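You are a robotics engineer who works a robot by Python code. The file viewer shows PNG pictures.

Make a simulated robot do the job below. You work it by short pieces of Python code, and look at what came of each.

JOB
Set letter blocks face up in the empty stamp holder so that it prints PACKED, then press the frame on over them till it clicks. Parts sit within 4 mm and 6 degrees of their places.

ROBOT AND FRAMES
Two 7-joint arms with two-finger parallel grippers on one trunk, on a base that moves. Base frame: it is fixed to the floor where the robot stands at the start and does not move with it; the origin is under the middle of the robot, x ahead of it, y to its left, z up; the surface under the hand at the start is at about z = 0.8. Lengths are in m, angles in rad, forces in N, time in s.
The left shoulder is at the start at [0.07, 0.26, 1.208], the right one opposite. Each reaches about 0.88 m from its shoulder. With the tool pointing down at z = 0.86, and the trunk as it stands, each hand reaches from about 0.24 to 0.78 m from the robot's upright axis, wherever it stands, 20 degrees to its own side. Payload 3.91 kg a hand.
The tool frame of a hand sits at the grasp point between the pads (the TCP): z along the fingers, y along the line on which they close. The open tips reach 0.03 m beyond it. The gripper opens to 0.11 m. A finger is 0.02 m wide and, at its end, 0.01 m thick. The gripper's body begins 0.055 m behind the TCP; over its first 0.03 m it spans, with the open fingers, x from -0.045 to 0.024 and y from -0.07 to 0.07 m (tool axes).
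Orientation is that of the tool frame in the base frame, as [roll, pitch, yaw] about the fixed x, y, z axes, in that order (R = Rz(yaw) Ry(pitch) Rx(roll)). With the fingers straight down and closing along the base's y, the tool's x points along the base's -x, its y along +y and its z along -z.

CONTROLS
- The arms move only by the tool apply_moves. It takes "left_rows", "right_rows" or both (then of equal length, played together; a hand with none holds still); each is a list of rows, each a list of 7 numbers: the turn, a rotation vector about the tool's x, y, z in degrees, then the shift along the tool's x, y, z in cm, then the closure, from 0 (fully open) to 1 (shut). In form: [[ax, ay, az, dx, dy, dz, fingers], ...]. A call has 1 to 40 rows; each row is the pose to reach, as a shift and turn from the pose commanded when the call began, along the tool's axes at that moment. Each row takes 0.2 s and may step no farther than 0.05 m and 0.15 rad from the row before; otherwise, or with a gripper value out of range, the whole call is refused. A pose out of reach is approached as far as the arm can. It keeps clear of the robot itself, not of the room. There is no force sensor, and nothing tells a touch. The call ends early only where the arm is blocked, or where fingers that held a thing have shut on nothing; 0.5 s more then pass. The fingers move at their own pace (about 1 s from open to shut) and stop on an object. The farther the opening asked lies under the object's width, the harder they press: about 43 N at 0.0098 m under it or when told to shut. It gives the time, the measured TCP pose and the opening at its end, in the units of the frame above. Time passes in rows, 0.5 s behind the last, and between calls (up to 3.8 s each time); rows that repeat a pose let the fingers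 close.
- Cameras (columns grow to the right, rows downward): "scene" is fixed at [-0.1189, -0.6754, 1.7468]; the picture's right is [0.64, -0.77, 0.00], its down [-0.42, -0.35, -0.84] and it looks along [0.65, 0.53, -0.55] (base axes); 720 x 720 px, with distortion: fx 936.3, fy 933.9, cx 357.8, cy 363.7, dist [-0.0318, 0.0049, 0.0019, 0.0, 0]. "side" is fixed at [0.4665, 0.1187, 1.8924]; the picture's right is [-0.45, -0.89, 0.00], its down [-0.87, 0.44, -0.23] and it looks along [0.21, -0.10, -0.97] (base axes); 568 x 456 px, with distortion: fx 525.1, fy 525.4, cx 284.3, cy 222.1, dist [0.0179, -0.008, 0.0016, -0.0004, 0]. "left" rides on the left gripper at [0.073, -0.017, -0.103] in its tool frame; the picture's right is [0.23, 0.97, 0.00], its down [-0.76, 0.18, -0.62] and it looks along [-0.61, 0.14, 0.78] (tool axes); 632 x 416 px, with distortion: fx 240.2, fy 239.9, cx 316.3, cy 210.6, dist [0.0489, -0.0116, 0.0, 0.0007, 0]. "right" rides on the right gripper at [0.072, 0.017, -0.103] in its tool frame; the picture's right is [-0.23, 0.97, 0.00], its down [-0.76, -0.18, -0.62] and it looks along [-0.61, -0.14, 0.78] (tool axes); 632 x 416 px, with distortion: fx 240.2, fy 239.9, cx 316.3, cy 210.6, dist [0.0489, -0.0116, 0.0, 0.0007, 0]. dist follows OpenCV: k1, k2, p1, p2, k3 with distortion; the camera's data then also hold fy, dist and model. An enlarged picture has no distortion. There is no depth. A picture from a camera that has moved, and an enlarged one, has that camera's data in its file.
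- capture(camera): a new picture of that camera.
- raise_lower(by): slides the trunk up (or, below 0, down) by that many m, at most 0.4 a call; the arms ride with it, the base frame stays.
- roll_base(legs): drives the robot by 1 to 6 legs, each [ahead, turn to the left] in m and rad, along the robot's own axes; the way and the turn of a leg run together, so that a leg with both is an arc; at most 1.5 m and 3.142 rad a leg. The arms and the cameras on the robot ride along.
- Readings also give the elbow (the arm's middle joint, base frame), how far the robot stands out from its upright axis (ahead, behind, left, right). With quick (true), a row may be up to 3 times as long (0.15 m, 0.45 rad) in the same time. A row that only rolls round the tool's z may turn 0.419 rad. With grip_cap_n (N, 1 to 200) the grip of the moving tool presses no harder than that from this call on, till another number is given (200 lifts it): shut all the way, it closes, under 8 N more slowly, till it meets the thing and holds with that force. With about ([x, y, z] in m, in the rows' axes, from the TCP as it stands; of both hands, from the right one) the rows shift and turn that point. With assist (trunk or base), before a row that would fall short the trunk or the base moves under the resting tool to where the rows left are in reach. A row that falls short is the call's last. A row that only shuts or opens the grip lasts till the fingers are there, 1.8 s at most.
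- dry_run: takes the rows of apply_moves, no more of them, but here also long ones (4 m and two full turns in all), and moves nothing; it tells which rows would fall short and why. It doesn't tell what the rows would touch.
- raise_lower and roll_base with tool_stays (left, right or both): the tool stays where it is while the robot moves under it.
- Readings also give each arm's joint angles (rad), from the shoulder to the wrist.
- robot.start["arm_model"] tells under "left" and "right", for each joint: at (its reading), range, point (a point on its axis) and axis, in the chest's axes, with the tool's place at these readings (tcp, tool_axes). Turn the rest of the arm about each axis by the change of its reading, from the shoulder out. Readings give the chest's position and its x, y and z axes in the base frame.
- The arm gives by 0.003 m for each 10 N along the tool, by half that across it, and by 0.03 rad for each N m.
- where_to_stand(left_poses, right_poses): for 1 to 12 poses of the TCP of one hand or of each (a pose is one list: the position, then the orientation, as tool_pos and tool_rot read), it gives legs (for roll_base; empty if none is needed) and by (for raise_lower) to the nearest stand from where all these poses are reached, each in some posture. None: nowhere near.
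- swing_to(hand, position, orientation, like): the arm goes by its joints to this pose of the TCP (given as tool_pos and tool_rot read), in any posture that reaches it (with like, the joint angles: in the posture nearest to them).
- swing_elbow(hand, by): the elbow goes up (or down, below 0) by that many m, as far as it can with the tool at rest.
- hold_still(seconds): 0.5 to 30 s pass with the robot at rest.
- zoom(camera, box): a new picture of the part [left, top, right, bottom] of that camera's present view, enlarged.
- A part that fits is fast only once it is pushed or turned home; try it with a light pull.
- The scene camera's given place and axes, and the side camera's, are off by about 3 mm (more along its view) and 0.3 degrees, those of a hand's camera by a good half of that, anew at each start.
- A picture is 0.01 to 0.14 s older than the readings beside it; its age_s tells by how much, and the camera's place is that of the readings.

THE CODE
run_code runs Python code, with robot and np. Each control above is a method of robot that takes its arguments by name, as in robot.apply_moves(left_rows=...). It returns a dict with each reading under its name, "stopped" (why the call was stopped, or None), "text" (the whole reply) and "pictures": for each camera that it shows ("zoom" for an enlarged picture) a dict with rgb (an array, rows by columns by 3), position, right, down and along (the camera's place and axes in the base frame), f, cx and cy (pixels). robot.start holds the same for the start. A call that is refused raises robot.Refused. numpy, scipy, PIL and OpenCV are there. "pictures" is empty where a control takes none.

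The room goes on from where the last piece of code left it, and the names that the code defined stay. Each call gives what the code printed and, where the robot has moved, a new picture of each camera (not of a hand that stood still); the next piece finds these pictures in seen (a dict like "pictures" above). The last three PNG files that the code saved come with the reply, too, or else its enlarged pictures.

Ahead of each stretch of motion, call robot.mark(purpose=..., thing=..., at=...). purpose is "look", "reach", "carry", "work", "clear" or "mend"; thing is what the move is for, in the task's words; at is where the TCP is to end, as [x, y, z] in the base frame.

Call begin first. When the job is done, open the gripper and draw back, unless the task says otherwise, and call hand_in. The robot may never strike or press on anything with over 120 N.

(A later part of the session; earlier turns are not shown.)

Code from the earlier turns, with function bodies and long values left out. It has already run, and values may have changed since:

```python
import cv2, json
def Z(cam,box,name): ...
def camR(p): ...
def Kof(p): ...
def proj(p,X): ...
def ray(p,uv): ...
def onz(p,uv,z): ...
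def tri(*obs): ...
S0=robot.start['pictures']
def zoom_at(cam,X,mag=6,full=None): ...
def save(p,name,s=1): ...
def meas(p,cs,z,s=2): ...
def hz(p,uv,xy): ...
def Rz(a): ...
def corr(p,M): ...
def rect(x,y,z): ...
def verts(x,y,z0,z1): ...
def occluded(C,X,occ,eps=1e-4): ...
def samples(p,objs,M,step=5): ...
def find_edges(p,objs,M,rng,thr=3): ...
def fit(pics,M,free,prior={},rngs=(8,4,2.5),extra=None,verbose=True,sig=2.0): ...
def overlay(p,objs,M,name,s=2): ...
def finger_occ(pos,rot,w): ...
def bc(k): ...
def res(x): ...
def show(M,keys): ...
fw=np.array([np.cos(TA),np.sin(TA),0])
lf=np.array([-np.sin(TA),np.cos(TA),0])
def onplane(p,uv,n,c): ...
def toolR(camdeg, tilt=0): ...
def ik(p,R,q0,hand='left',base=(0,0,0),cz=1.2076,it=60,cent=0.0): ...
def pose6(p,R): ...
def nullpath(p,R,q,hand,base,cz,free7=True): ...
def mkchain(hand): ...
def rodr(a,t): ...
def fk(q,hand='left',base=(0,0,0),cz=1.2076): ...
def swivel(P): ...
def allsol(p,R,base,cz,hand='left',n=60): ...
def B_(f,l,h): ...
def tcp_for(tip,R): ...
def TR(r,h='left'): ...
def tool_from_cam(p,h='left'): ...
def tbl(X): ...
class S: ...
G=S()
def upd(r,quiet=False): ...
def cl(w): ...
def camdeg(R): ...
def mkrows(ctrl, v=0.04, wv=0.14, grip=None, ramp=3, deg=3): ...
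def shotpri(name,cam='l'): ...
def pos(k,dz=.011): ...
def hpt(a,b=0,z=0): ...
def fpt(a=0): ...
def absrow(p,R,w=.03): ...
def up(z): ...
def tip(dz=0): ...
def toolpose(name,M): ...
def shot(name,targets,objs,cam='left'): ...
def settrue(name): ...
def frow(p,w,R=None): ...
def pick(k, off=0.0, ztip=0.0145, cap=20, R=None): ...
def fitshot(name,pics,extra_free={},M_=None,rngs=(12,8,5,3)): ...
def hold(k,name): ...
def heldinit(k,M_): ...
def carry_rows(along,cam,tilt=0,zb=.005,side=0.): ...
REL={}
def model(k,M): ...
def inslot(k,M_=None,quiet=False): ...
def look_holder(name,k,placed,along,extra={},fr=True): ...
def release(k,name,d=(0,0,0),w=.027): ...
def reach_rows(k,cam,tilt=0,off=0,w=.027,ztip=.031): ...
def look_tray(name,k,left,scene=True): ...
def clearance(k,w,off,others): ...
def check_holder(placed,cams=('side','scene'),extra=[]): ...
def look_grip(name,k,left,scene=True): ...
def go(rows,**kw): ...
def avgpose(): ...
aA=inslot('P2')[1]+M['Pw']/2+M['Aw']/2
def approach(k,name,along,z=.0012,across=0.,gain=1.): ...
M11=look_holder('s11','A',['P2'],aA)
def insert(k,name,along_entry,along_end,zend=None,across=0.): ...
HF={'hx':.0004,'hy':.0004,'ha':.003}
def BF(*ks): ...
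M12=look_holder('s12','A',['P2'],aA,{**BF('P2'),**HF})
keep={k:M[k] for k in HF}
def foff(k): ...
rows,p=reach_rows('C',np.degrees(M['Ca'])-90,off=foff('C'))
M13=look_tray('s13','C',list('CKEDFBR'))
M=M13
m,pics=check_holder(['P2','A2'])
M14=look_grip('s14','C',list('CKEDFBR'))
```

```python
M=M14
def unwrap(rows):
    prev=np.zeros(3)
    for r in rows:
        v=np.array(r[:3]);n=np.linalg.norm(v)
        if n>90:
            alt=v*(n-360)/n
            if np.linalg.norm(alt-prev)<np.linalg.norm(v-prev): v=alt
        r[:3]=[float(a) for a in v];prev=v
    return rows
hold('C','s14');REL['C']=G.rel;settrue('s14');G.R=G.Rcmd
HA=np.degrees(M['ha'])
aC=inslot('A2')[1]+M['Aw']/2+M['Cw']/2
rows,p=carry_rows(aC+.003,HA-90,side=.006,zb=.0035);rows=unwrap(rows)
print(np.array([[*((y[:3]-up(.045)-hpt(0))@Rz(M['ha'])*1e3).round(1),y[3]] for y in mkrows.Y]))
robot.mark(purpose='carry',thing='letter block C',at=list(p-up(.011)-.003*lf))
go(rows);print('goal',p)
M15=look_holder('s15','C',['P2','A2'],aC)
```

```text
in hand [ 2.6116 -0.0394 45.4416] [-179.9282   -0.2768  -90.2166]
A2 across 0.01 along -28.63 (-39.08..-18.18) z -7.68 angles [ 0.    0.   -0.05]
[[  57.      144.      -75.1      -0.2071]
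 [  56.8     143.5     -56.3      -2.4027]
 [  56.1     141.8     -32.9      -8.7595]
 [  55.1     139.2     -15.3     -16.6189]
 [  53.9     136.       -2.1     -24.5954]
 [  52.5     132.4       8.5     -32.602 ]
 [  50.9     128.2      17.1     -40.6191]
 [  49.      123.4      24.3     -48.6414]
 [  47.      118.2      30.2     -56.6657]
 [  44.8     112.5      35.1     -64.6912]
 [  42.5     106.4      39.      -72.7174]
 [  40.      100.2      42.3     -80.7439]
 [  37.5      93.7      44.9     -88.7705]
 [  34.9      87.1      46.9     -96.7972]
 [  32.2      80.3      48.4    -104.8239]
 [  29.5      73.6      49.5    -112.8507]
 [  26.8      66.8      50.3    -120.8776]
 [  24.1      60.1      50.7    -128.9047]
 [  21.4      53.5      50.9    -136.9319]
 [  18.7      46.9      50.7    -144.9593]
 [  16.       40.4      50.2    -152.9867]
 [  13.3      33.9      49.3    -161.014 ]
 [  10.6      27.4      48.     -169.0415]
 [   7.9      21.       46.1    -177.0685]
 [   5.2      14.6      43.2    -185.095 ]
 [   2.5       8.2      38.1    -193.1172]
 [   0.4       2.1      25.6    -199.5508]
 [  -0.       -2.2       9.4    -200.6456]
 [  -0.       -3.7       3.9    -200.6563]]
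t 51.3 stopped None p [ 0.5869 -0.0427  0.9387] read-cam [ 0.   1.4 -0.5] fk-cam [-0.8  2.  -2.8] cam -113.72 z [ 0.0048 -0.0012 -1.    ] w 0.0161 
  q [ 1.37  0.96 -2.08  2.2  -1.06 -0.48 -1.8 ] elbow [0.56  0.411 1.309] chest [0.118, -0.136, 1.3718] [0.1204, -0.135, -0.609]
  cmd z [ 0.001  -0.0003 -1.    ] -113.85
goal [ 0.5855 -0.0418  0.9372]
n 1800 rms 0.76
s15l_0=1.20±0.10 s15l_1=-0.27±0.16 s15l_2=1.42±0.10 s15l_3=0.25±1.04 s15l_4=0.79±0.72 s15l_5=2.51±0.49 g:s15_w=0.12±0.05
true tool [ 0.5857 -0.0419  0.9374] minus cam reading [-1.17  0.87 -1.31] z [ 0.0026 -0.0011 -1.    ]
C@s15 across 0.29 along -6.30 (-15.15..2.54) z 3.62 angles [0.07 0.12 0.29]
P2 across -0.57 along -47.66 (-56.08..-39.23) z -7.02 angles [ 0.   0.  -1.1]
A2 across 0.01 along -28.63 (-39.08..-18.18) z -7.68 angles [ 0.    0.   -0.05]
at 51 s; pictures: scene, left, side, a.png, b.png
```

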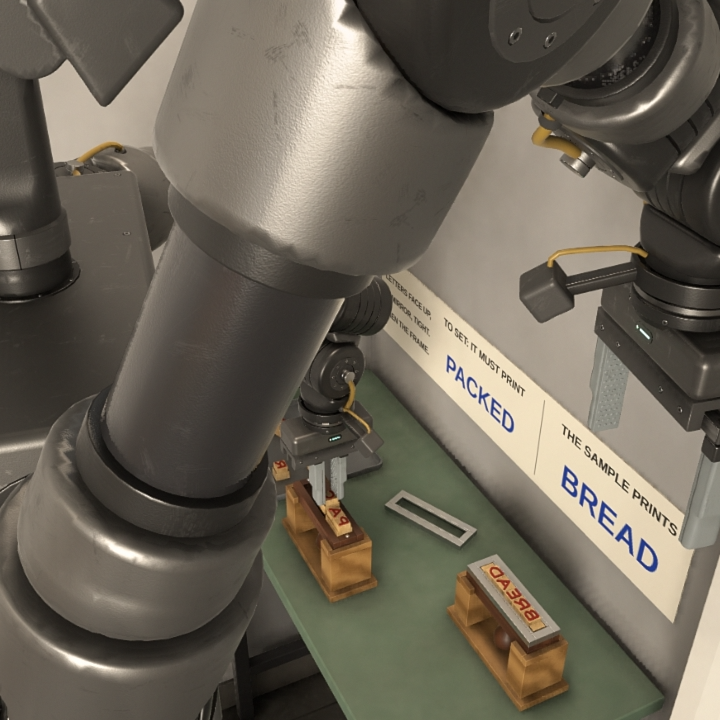

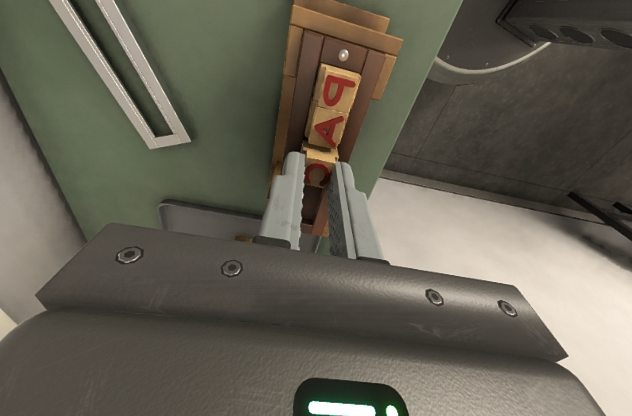

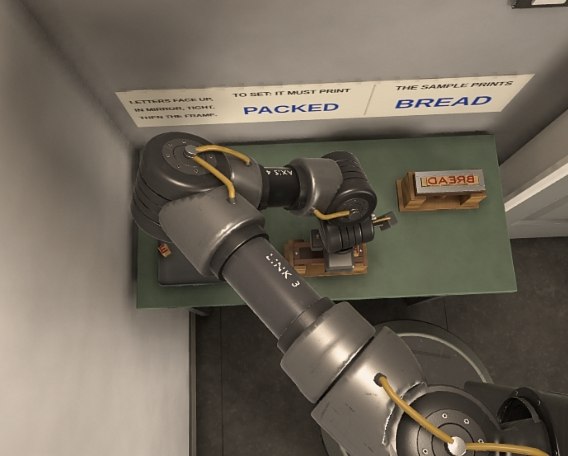

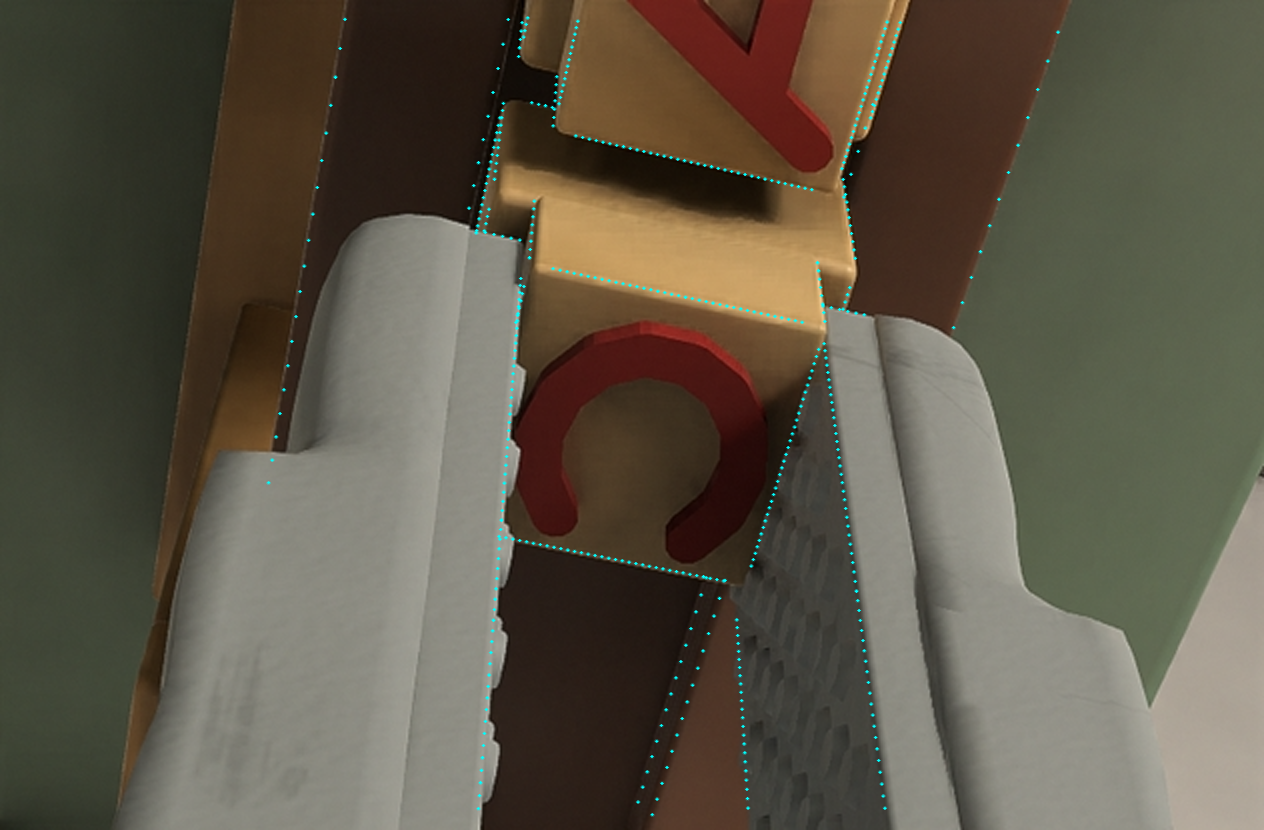

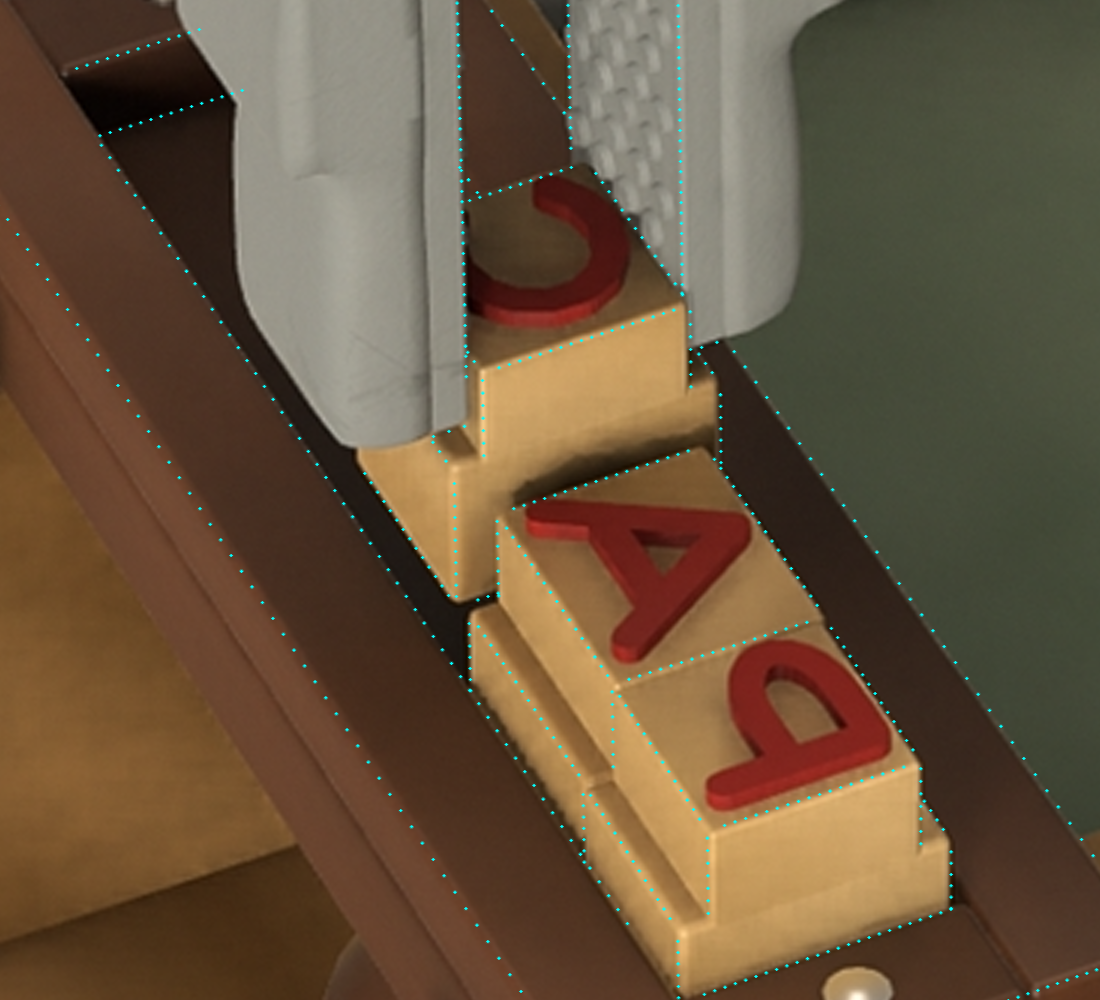

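```python
M=M15
insert('C','s15',aC+.002,aC-.0004,across=-.0003)
M16=look_holder('s16','C',['P2','A2'],aC,BF('P2','A2'))
```

```text
t 52.8 stopped None p [ 0.5845 -0.0444  0.9253] read-cam [-0.7  0.2  0.2] fk-cam [-0.9  0.2 -0.3] cam -113.73 z [ 0.0043  0.0006 -1.    ] w 0.0161 
  q [ 1.34  0.94 -2.08  2.18 -1.04 -0.5  -1.81] elbow [0.567 0.408 1.302] chest [0.1182, -0.1359, 1.3718] [0.1204, -0.135, -0.609]
  cmd z [ 0.0017 -0.     -1.    ] -113.83
goal [ 0.5838 -0.0448  0.9266]
n 1726 rms 0.8
s16l_0=0.82±0.13 s16l_1=-0.11±0.19 s16l_2=0.52±0.11 s16l_3=1.02±1.10 s16l_4=-1.68±0.76 s16l_5=-1.00±0.63 g:s16_w=0.06±0.05 P2x=566.86±0.07 P2y=-81.67±0.09 P2a=-25.68° A2x=575.07±0.06 A2y=-65.01±0.10 A2a=-23.65°
true tool [ 0.584  -0.0442  0.9248] minus cam reading [-0.56  0.24 -0.55] z [ 0.006  -0.0008 -1.    ]
C@s16 across -0.20 along -9.07 (-17.92..-0.22) z -9.00 angles [ 0.17 -0.06  0.35]
P2 across -0.99 along -47.73 (-56.15..-39.30) z -7.02 angles [ 0.   0.  -1.8]
A2 across -0.23 along -29.17 (-39.62..-18.72) z -7.68 angles [0.   0.   0.23]
at 53 s; pictures: scene, left, side, a.png, b.png
```

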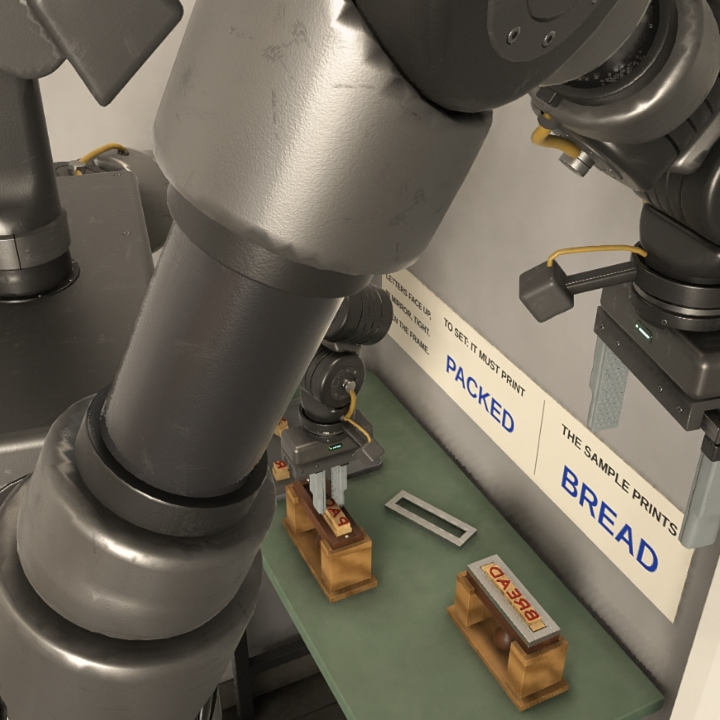

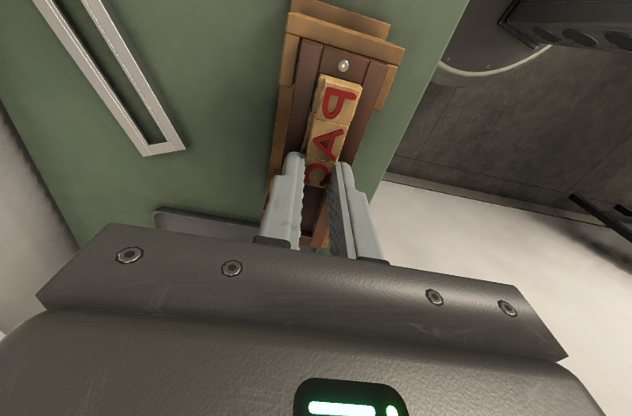

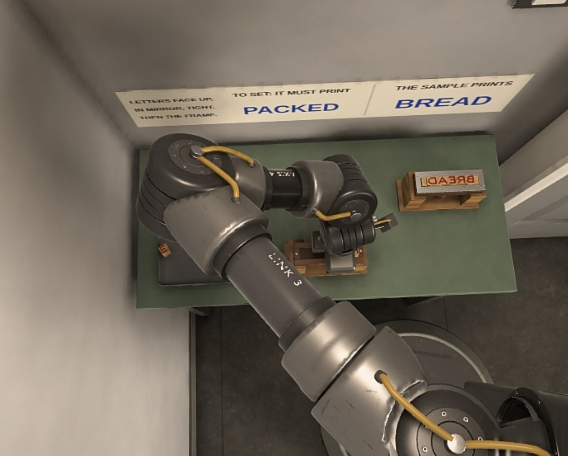

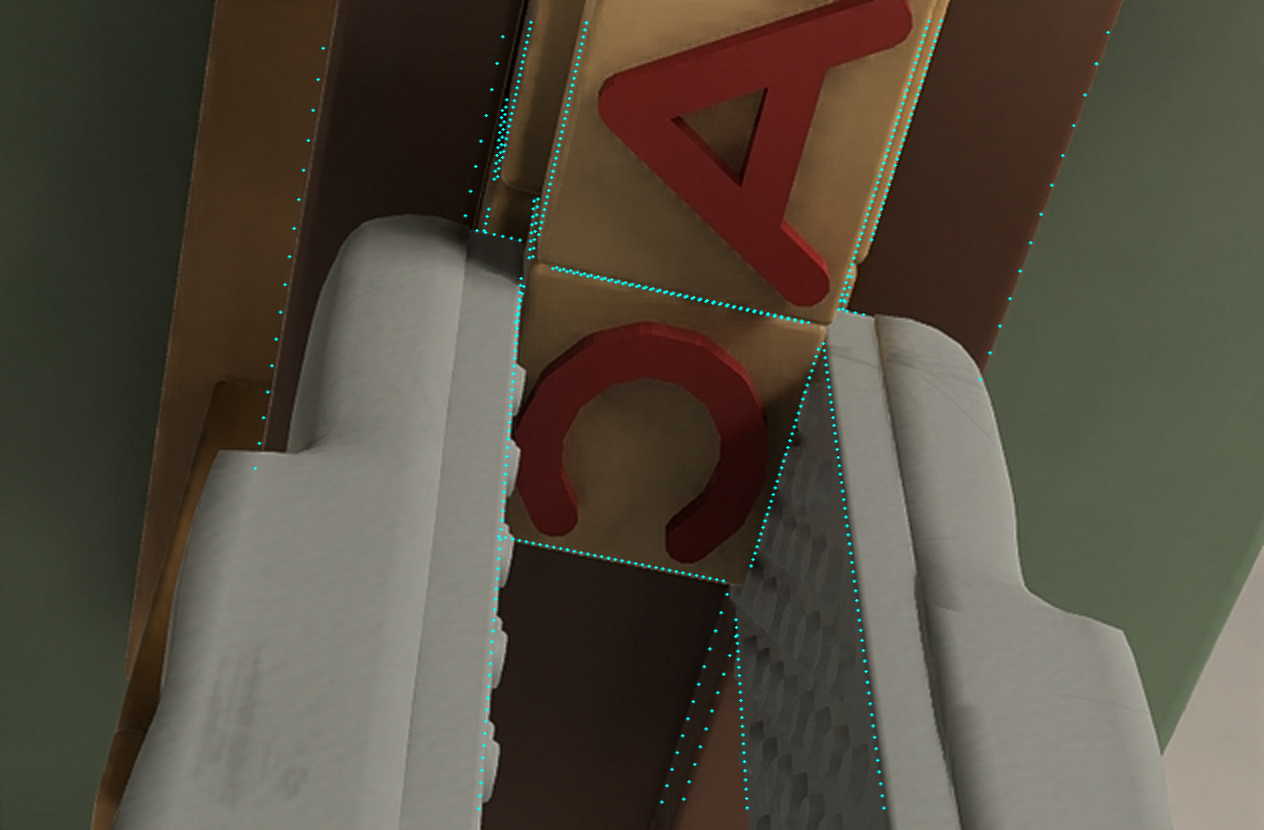

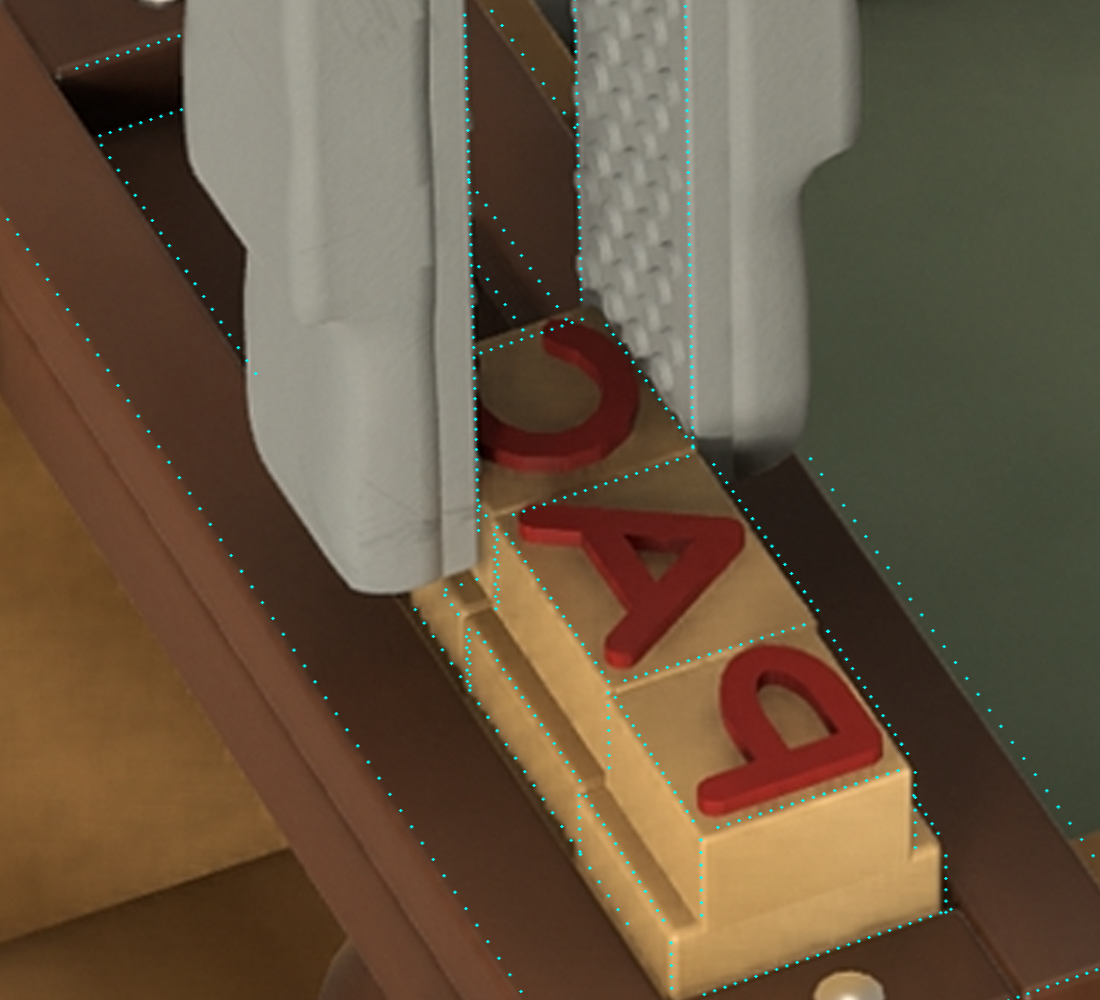

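```python
M=M16
release('C','s16')
def worst_elbow(Y,a0):
    base=(G.r['chest position'][0],G.r['chest position'][1],G.r['robot x, y, heading'][2]);cz=G.r['chest position'][2];q=G.q.copy()
    for y in Y:
        R=toolR(a0+y[3],y[4]);q,e=ik(y[:3],R,q,'left',base,cz,cent=.02);L=nullpath(y[:3],R,q,'left',base,cz)
        P=fk(q,'left',base,cz)[2]
        body=np.array([(x,yy,z) for x in(-.024,.024) for yy in(-.058,.058) for z in(-.055,-.11)]+[(-.048,yy,z) for yy in(-.02,.02) for z in(-.07,-.12)]+[(x,yy,z) for x in(.055,.1) for yy in(-.04,.003) for z in(-.09,-.135)])@R.T+y[:3]
        print(tbl(y[:3]),q.round(2),'elbow lf',round(P[3]@lf,3),'worst',round(max([fk(qq,'left',base,cz)[2][3]@lf for qq in L]+[0]),3),'J5',round(P[4]@lf,3),'J6',round(P[5]@lf,3),'body',(body@lf).max().round(3),(body@fw).max().round(3))
rowsK,pK=reach_rows('K',np.degrees(M['Ka'])-90,off=foff('K'));worst_elbow(mkrows.Y[6::2],mkrows.a0)
print();rows,p=reach_rows('E',np.degrees(M['Ea'])+90,tilt=10,off=foff('E'));worst_elbow(mkrows.Y[6::2],mkrows.a0)
print();rows,p=reach_rows('D',np.degrees(M['Da'])+90,off=foff('D'));worst_elbow(mkrows.Y[6::2],mkrows.a0)
```

```text
t 54.1 stopped None p [ 0.5821 -0.0441  0.9452] read-cam [ 0.4 -1.4  0.6] fk-cam [-0.1 -0.2 -0.9] cam -113.73 z [ 0.0051 -0.0004 -1.    ] w 0.0273 
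  q [ 1.38  0.95 -2.07  2.23 -1.09 -0.48 -1.76] elbow [0.567 0.41  1.313] chest [0.1178, -0.1361, 1.3718] [0.1204, -0.135, -0.609]
  cmd z [ 0.0025 -0.     -1.    ] -113.82
[0.568 0.322 0.968] [ 1.47  1.33 -2.04  2.11 -1.08 -0.3  -1.5 ] elbow lf 0.499 worst 0.504 J5 0.336 J6 0.322 body 0.379 0.665
[0.575 0.367 0.965] [ 1.46  1.41 -2.03  2.   -1.06 -0.24 -1.42] elbow lf 0.513 worst 0.517 J5 0.381 J6 0.367 body 0.429 0.681
[0.582 0.412 0.959] [ 1.45  1.46 -2.02  1.87 -1.02 -0.18 -1.32] elbow lf 0.52 worst 0.523 J5 0.424 J6 0.412 body 0.475 0.689
[0.588 0.453 0.945] [ 1.41  1.47 -2.03  1.73 -0.96 -0.11 -1.2 ] elbow lf 0.522 worst 0.525 J5 0.461 J6 0.453 body 0.512 0.689
[0.592 0.482 0.915] [ 1.33  1.43 -2.06  1.58 -0.84 -0.04 -1.02] elbow lf 0.517 worst 0.521 J5 0.485 J6 0.482 body 0.544 0.69
[0.593 0.488 0.871] [ 1.21  1.35 -2.09  1.46 -0.69  0.   -0.9 ] elbow lf 0.505 worst 0.512 J5 0.488 J6 0.488 body 0.559 0.688

[0.575 0.413 0.963] [ 1.5   1.41 -2.07  1.91 -1.13 -0.26 -2.15] elbow lf 0.513 worst 0.517 J5 0.4 J6 0.393 body 0.457 0.65
[0.585 0.49  0.946] [ 1.46  1.43 -2.08  1.66 -1.06 -0.17 -2.28] elbow lf 0.517 worst 0.52 J5 0.465 J6 0.464 body 0.531 0.673
[0.589 0.53  0.891] [ 1.3   1.33 -2.14  1.4  -0.87 -0.05 -2.28] elbow lf 0.501 worst 0.508 J5 0.494 J6 0.502 body 0.573 0.688
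[0.589 0.531 0.865] [ 1.22  1.27 -2.15  1.33 -0.79 -0.02 -2.26] elbow lf 0.492 worst 0.5 J5 0.493 J6 0.503 body 0.574 0.689

[0.637 0.393 0.963] [ 1.49  1.32 -2.02  1.75 -1.05 -0.11 -2.15] elbow lf 0.498 worst 0.502 J5 0.4 J6 0.393 body 0.445 0.713
[0.667 0.463 0.946] [ 1.44  1.29 -2.03  1.43 -0.98  0.04 -2.24] elbow lf 0.492 worst 0.497 J5 0.46 J6 0.463 body 0.514 0.754
[0.683 0.499 0.892] [ 1.27  1.18 -2.05  1.13 -0.82  0.19 -2.21] elbow lf 0.469 worst 0.474 J5 0.485 J6 0.499 body 0.554 0.777
[0.684 0.5   0.865] [ 1.19  1.13 -2.05  1.05 -0.76  0.22 -2.19] elbow lf 0.458 worst 0.463 J5 0.483 J6 0.5 body 0.555 0.778
at 54 s; pictures: scene, left, side
```

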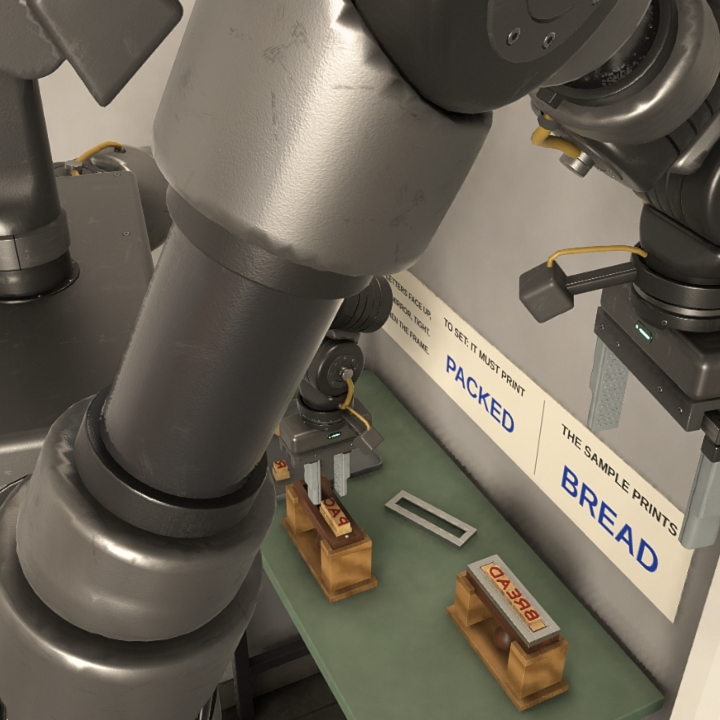

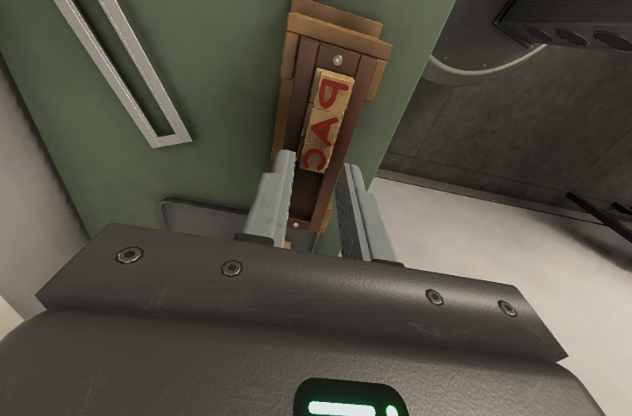

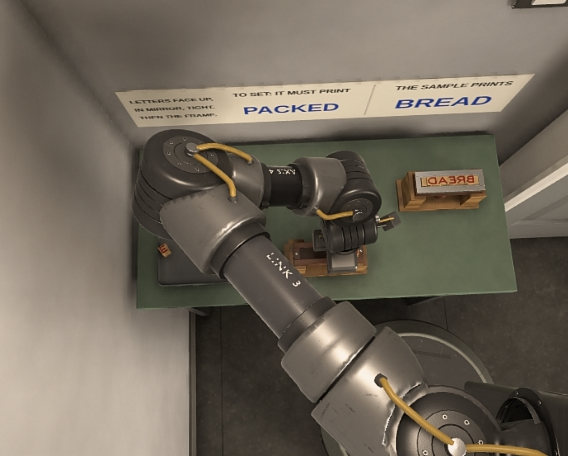

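```python
def armnow():
    base=(G.r['chest position'][0],G.r['chest position'][1],G.r['robot x, y, heading'][2]);return fk(G.q,'left',base,G.r['chest position'][2])
def cyl(c,a,r,h):
    u=np.cross(a,[1,0,0]);u/=np.linalg.norm(u);v=np.cross(a,u);t=np.linspace(0,2*np.pi,60)
    return np.concatenate([c+s*h*a+r*(np.outer(np.cos(t),u)+np.outer(np.sin(t),v)) for s in(-1,1)])
x,R,P,A=armnow();print(tbl(P[3]),tbl(A[3]),tbl(A[4]),tbl(A[5]))
p=zoom_at('side',(P[3]+P[5])/2+.03*lf,2,S0['side']);im=cv2.resize(p['rgb'],None,fx=2,fy=2)
for j,r,h in((3,.052,.055),(4,.042,.045),(5,.042,.045)):
    for u in proj(corr(p,M),cyl(P[j],A[j],r,h)): cv2.circle(im,tuple((u*2).astype(int)),1,(0,255,255),-1)
save(im,'a')
def reach_rows(k,cam,tilt=0,off=0,w=.027,ztip=.031):
    avgpose();R=toolR(cam,tilt);p=pos(k,ztip)+Rz(M[k+'a'])@[0,off,0]-R@[0,0,.0297];da=cam-camdeg(G.R);s=G.p.copy();t0=np.degrees(np.arcsin(-G.R[2,0]))
    top=M['hz']+.07;at=lambda l,z:np.r_[(s+(l-s@lf)/((p-s)@lf)*(p-s))[:2],z]
    c=[(np.r_[s[:2],top],0,t0,w),(at(.30,top),.3*da,.7*t0+.3*tilt,w),(at(.385,.89),.62*da,.2*t0+.8*tilt,w),(p+up(.02),da,tilt,w),(p,da,tilt,w)]
    return mkrows(c,v=.035,wv=.145),p
rowsK,pK=reach_rows('K',np.degrees(M['Ka'])-90,off=foff('K'));worst_elbow(mkrows.Y[1::2],mkrows.a0)
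```

```text
[0.565 0.41  1.312] [-0.485  0.373 -0.791] [-0.874 -0.168  0.457] [-0.189  0.982 -0.001]
[0.552 0.214 0.954] [ 1.41  1.02 -2.06  2.24 -1.11 -0.44 -1.71] elbow lf 0.428 worst 0.442 J5 0.222 J6 0.214 body 0.264 0.612
[0.559 0.259 0.953] [ 1.41  1.15 -2.05  2.19 -1.07 -0.4  -1.65] elbow lf 0.462 worst 0.473 J5 0.271 J6 0.259 body 0.31 0.631
[0.566 0.303 0.942] [ 1.38  1.26 -2.04  2.09 -1.01 -0.36 -1.58] elbow lf 0.486 worst 0.494 J5 0.319 J6 0.303 body 0.356 0.657
[0.572 0.344 0.923] [ 1.33  1.32 -2.04  1.97 -0.93 -0.31 -1.49] elbow lf 0.498 worst 0.505 J5 0.361 J6 0.344 body 0.404 0.675
[0.577 0.383 0.905] [ 1.28  1.35 -2.04  1.84 -0.85 -0.25 -1.36] elbow lf 0.504 worst 0.51 J5 0.398 J6 0.383 body 0.446 0.685
[0.583 0.422 0.894] [ 1.24  1.37 -2.03  1.71 -0.8  -0.17 -1.21] elbow lf 0.507 worst 0.513 J5 0.433 J6 0.422 body 0.482 0.687
[0.589 0.461 0.884] [ 1.19  1.37 -2.02  1.58 -0.76 -0.08 -1.04] elbow lf 0.509 worst 0.514 J5 0.467 J6 0.461 body 0.522 0.688
[0.593 0.486 0.871] [ 1.14  1.35 -2.01  1.46 -0.71 -0.01 -0.92] elbow lf 0.506 worst 0.512 J5 0.487 J6 0.487 body 0.557 0.688
at 54 s; pictures: a.png
```

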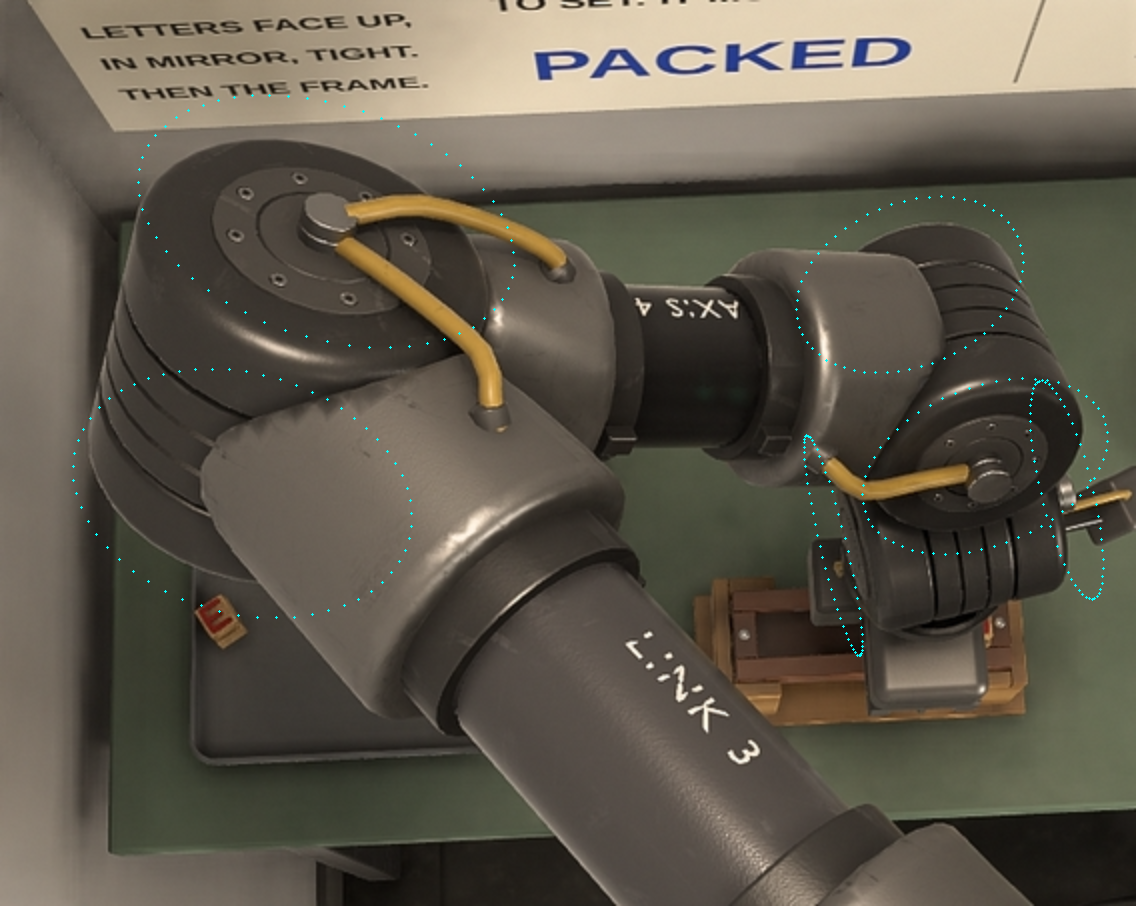

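```python
robot.mark(purpose='reach',thing='letter block K',at=list(pK-up(.015)))
go(rowsK);print('goal',pK)
M17=look_tray('s17','K',list('KEDFBR'),scene=False)
M=M17
m,pics=check_holder(['P2','A2','C2']);overlay(*pics[0],m,'c');overlay(*pics[1],m,'b',1.5);
```

```text
t 57.9 stopped None p [0.7431 0.2031 0.8648] read-cam [-0.8 -0.4  0.2] fk-cam [-0.9 -0.3 -1. ] cam -4.01 z [ 0.0004  0.0002 -1.    ] w 0.0273 
  q [ 1.12  1.34 -2.    1.44 -0.7   0.   -0.91] elbow [0.444 0.503 1.312] chest [0.1183, -0.1359, 1.3713] [0.1204, -0.135, -0.609]
  cmd z [ 0.0002  0.0001 -1.    ] -4.11
goal [0.7406 0.2031 0.8652]
n 837 rms 0.75
s17l_0=1.42±0.23 s17l_1=1.24±0.23 s17l_2=0.43±0.13 s17l_3=-1.72±1.45 s17l_4=0.09±1.28 s17l_5=-0.36±0.79 g:s17_w=-0.25±0.05
true tool [0.742  0.2015 0.8653] minus cam reading [-1.17 -1.64  0.56] z [-0.0014  0.0001 -1.    ]
block in tool mm [ 0.8433 -1.531  45.0078] yaw diff 0.16830041757211234
n 1077 rms 0.68
holder moved [-0.54 -0.1   0.  ] -0.06
P2 across -0.79 along -47.78 (-56.21..-39.36) z -6.93 angles [ 0.    0.   -1.33]
A2 across -0.35 along -29.08 (-39.53..-18.63) z -6.53 angles [ 0.    0.   -0.17]
C2 across -0.16 along -9.70 (-18.54..-0.85) z -6.75 angles [0.   0.   0.63]
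at 58 s; pictures: scene, left, side, a.png, c.png, b.png
```

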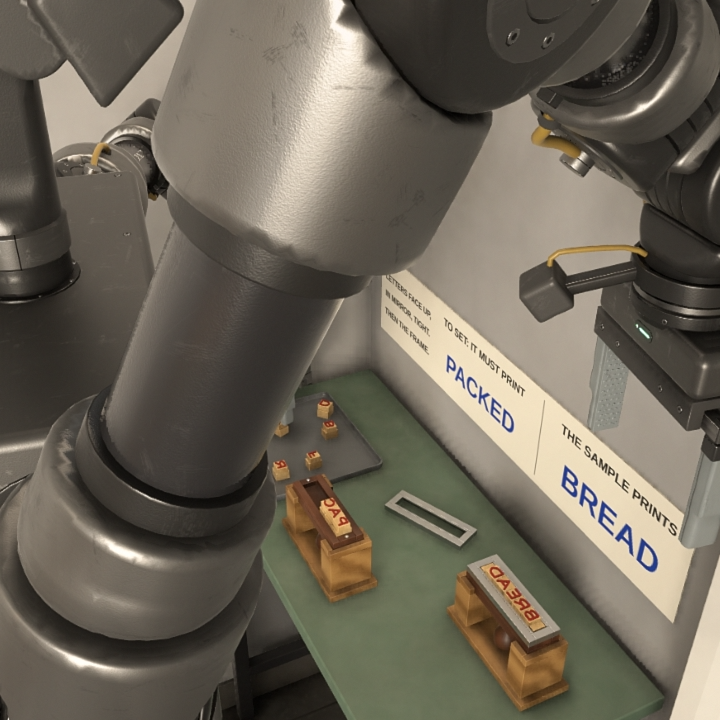

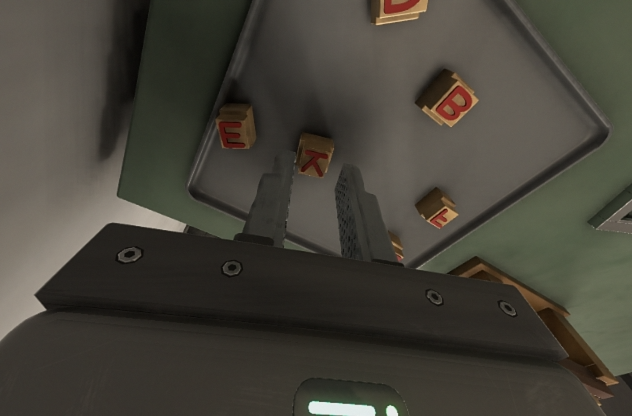

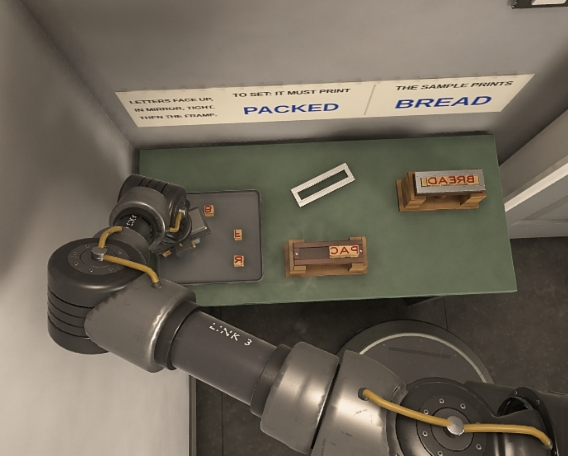

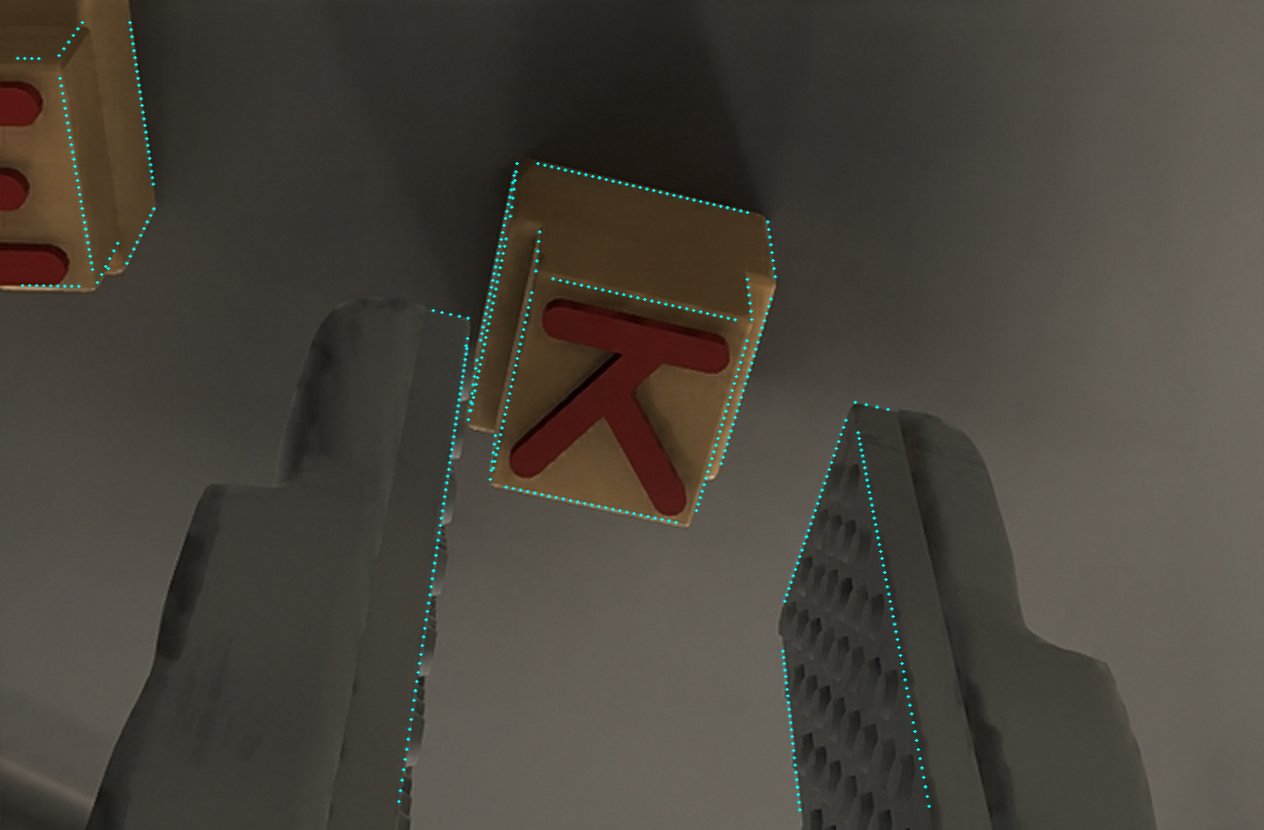

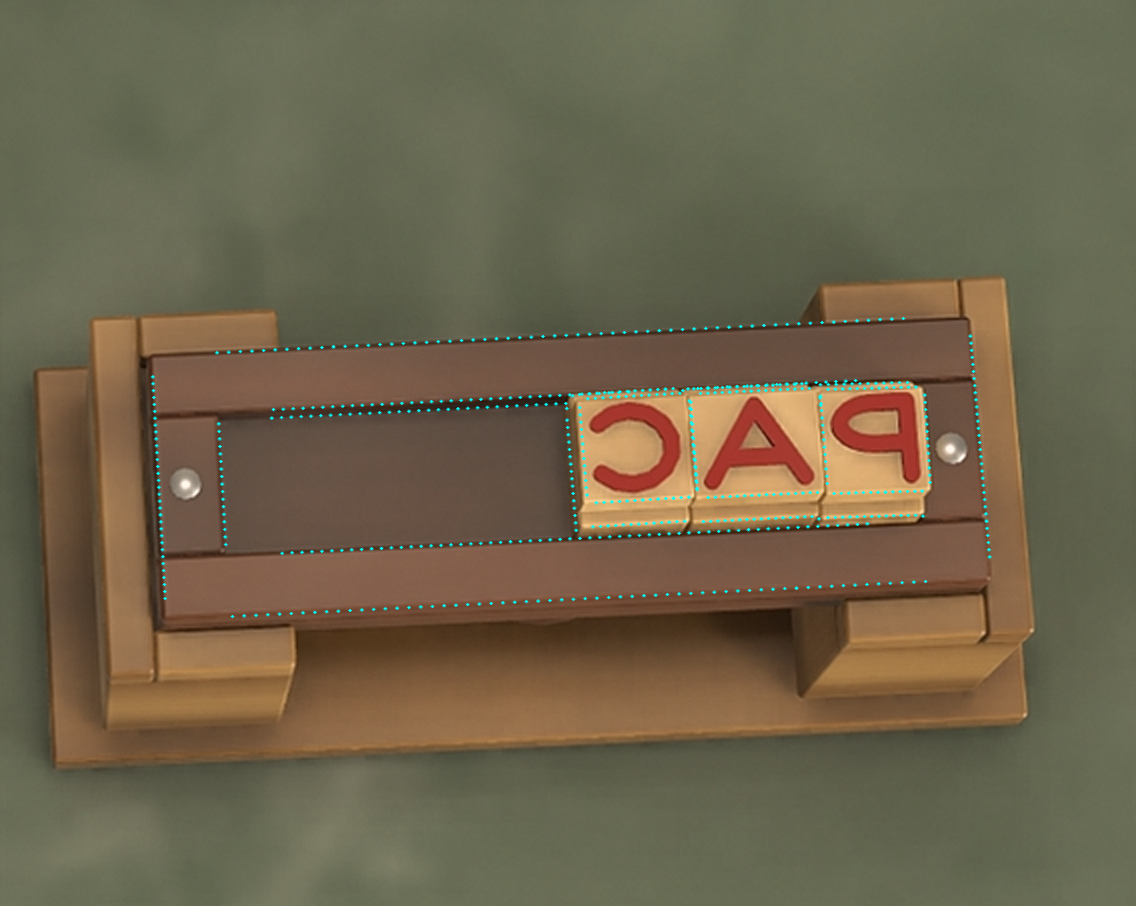

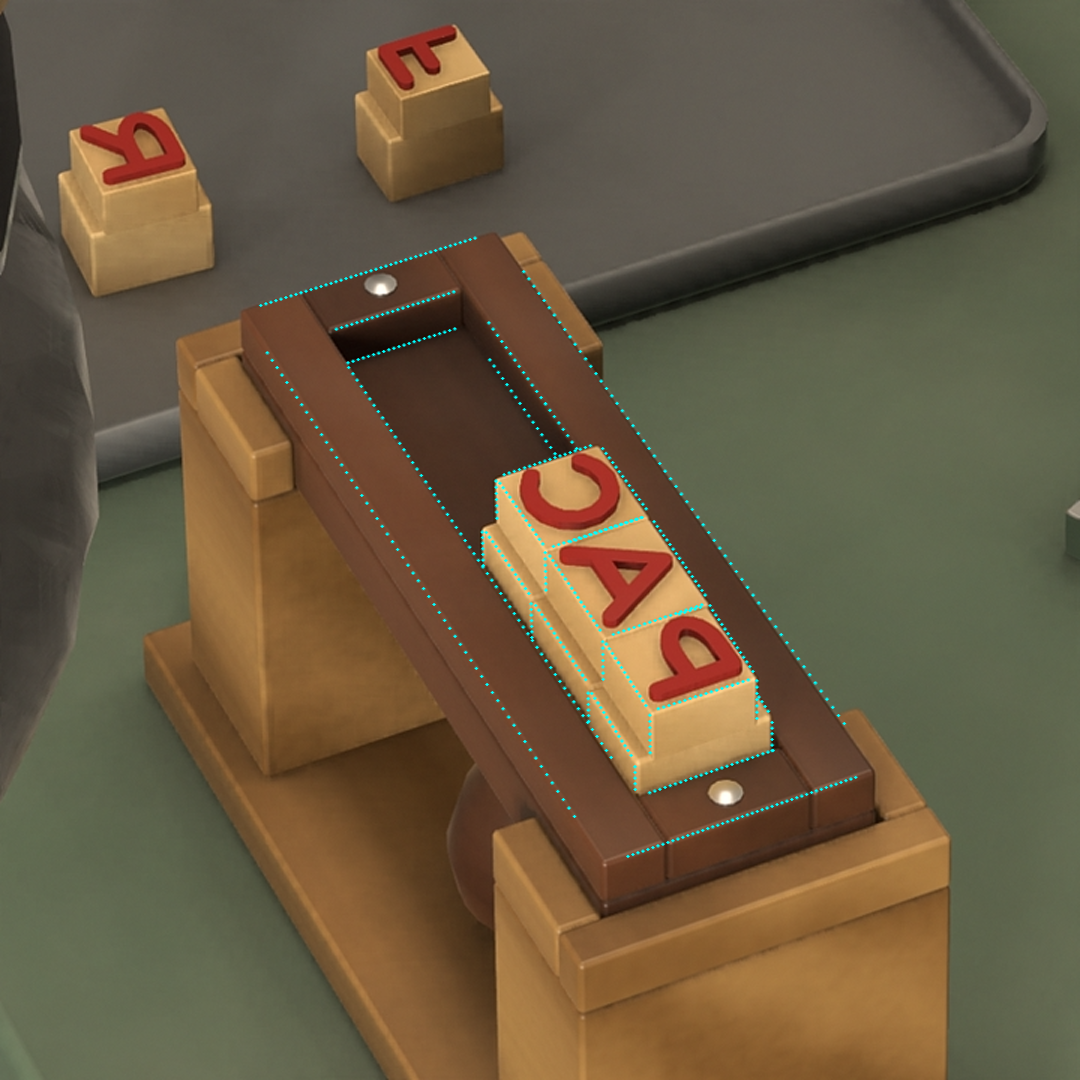

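```python
def adopt(m,placed):
    M.update({k+s:m[k+s] for k in placed for s in 'xyaz'});M.update({k:m[k] for k in HF})
adopt(m,['P2','A2','C2'])
settrue('s17');pick('K',off=foff('K'),ztip=.0158)
M18=look_grip('s18','K',list('KEDFBR'),scene=False)
M=M18
hold('K','s18');REL['K']=G.rel;settrue('s18');G.R=G.Rcmd
def carry_low(along,cam,tilt=0,zb=.0035,side=0.,ztop=.042):
    R=toolR(cam,tilt);p=hpt(along,0,zb)-R@G.rel[0];da=cam-camdeg(G.R);s=G.p.copy();dz=-(R@G.rel[0])[2]
    top=M['hz']+ztop+dz;at=lambda l,z:np.r_[(s+(l-s@lf)/((p-s)@lf)*(p-s))[:2],z]
    c=[(s+up(.035),0,tilt,0),(at(s@lf-.02,s[2]+.05),.12*da,tilt,0),(at(.395,s[2]+.058),.42*da,tilt,0),(at(.33,top+.004),.72*da,tilt,0),(np.r_[(p+side*lf)[:2],top],da,tilt,0),(p+side*lf+up(.015),da,tilt,0),(p,da,tilt,0)]
    return unwrap(mkrows(c,v=.035,wv=.145)),p
HA=np.degrees(M['ha'])
aK=inslot('C2')[1]+M['Cw']/2+M['Kw']/2+.0003
rows,p=carry_low(aK+.003,HA-90,side=.006)
print(np.array([[*((y[:3]-up(.045)-hpt(0))@Rz(M['ha'])*1e3).round(1),y[3]] for y in mkrows.Y]));worst_elbow(mkrows.Y[1:14:2],mkrows.a0)
```

```text
pick shift mm [ -1.3525   1.6352 -15.309 ]
t 60.1 stopped None p [0.7398 0.2042 0.8503] read-cam [0.3 0.6 0.6] fk-cam [ 1.2  1.5 -0.5] cam -4.02 z [-0.0014 -0.0005 -1.    ] w 0.0162 
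  q [ 1.12  1.31 -2.07  1.4  -0.63  0.02 -0.89] elbow [0.45  0.498 1.305] chest [0.1182, -0.1359, 1.372] [0.1204, -0.135, -0.609]
  cmd z [ 0.0002  0.     -1.    ] -4.08
goal [0.7406 0.2031 0.85  ] err [-0.8  1.   0.3]
n 752 rms 0.66
s18l_0=-0.05±0.23 s18l_1=-0.00±0.21 s18l_2=-0.69±0.12 s18l_3=-1.39±1.38 s18l_4=-0.83±1.29 s18l_5=2.65±0.84 g:s18_w=0.06±0.05 Kx=743.46±0.12 Ky=204.14±0.07 Ka=86.24° Kz=804.72±0.20
true tool [0.7401 0.2044 0.8509] minus cam reading [0.26 0.19 0.64] z [-0.0026 -0.0018 -1.    ]
in hand [ 3.466  -0.1155 46.2217] [179.8591   0.11   -90.4064]
C2 across -0.16 along -9.70 (-18.54..-0.85) z -6.75 angles [0.   0.   0.63]
[[  41.9     283.9     -74.3      -0.1301]
 [  41.4     280.8     -55.4      -2.0732]
 [  39.5     268.9     -39.8      -8.9619]
 [  37.1     253.5     -33.9     -17.0434]
 [  34.5     236.8     -29.9     -25.1064]
 [  31.8     219.6     -25.4     -33.1484]
 [  29.1     202.4     -19.1     -41.1693]
 [  26.5     185.5      -9.9     -49.1533]
 [  23.9     169.        2.1     -57.0771]
 [  21.2     152.       15.1     -64.9469]
 [  18.4     133.9      27.2     -72.784 ]
 [  15.1     113.8      36.5     -80.591 ]
 [  11.5      91.5      41.7     -88.3315]
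 [   7.6      67.6      42.9     -95.9729]
 [   3.5      42.7      39.4    -103.4746]
 [   0.4      23.4      26.1    -109.0093]
 [  -0.1      17.1      10.1    -109.8403]
 [  -0.1      15.1       4.7    -109.8499]]
[0.592 0.485 0.878] [ 1.19  1.37 -2.05  1.49 -0.72 -0.01 -0.93] elbow lf 0.508 worst 0.514 J5 0.487 J6 0.486 body 0.554 0.688
[0.587 0.458 0.899] [ 1.26  1.4  -2.04  1.63 -0.8  -0.09 -1.13] elbow lf 0.513 worst 0.518 J5 0.465 J6 0.458 body 0.517 0.687
[0.582 0.424 0.908] [ 1.29  1.4  -2.04  1.75 -0.84 -0.17 -1.31] elbow lf 0.512 worst 0.517 J5 0.436 J6 0.424 body 0.486 0.689
[0.577 0.39  0.923] [ 1.33  1.39 -2.03  1.87 -0.91 -0.23 -1.48] elbow lf 0.51 worst 0.515 J5 0.405 J6 0.39 body 0.452 0.684
[0.572 0.357 0.948] [ 1.38  1.38 -2.01  2.   -1.01 -0.28 -1.61] elbow lf 0.508 worst 0.513 J5 0.372 J6 0.357 body 0.415 0.671
[0.566 0.318 0.97 ] [ 1.43  1.33 -1.99  2.13 -1.1  -0.31 -1.71] elbow lf 0.499 worst 0.504 J5 0.333 J6 0.319 body 0.37 0.65
[0.558 0.272 0.976] [ 1.43  1.22 -1.99  2.23 -1.15 -0.36 -1.77] elbow lf 0.477 worst 0.484 J5 0.284 J6 0.272 body 0.324 0.622
at 60 s; pictures: scene, left, side, a.png
```

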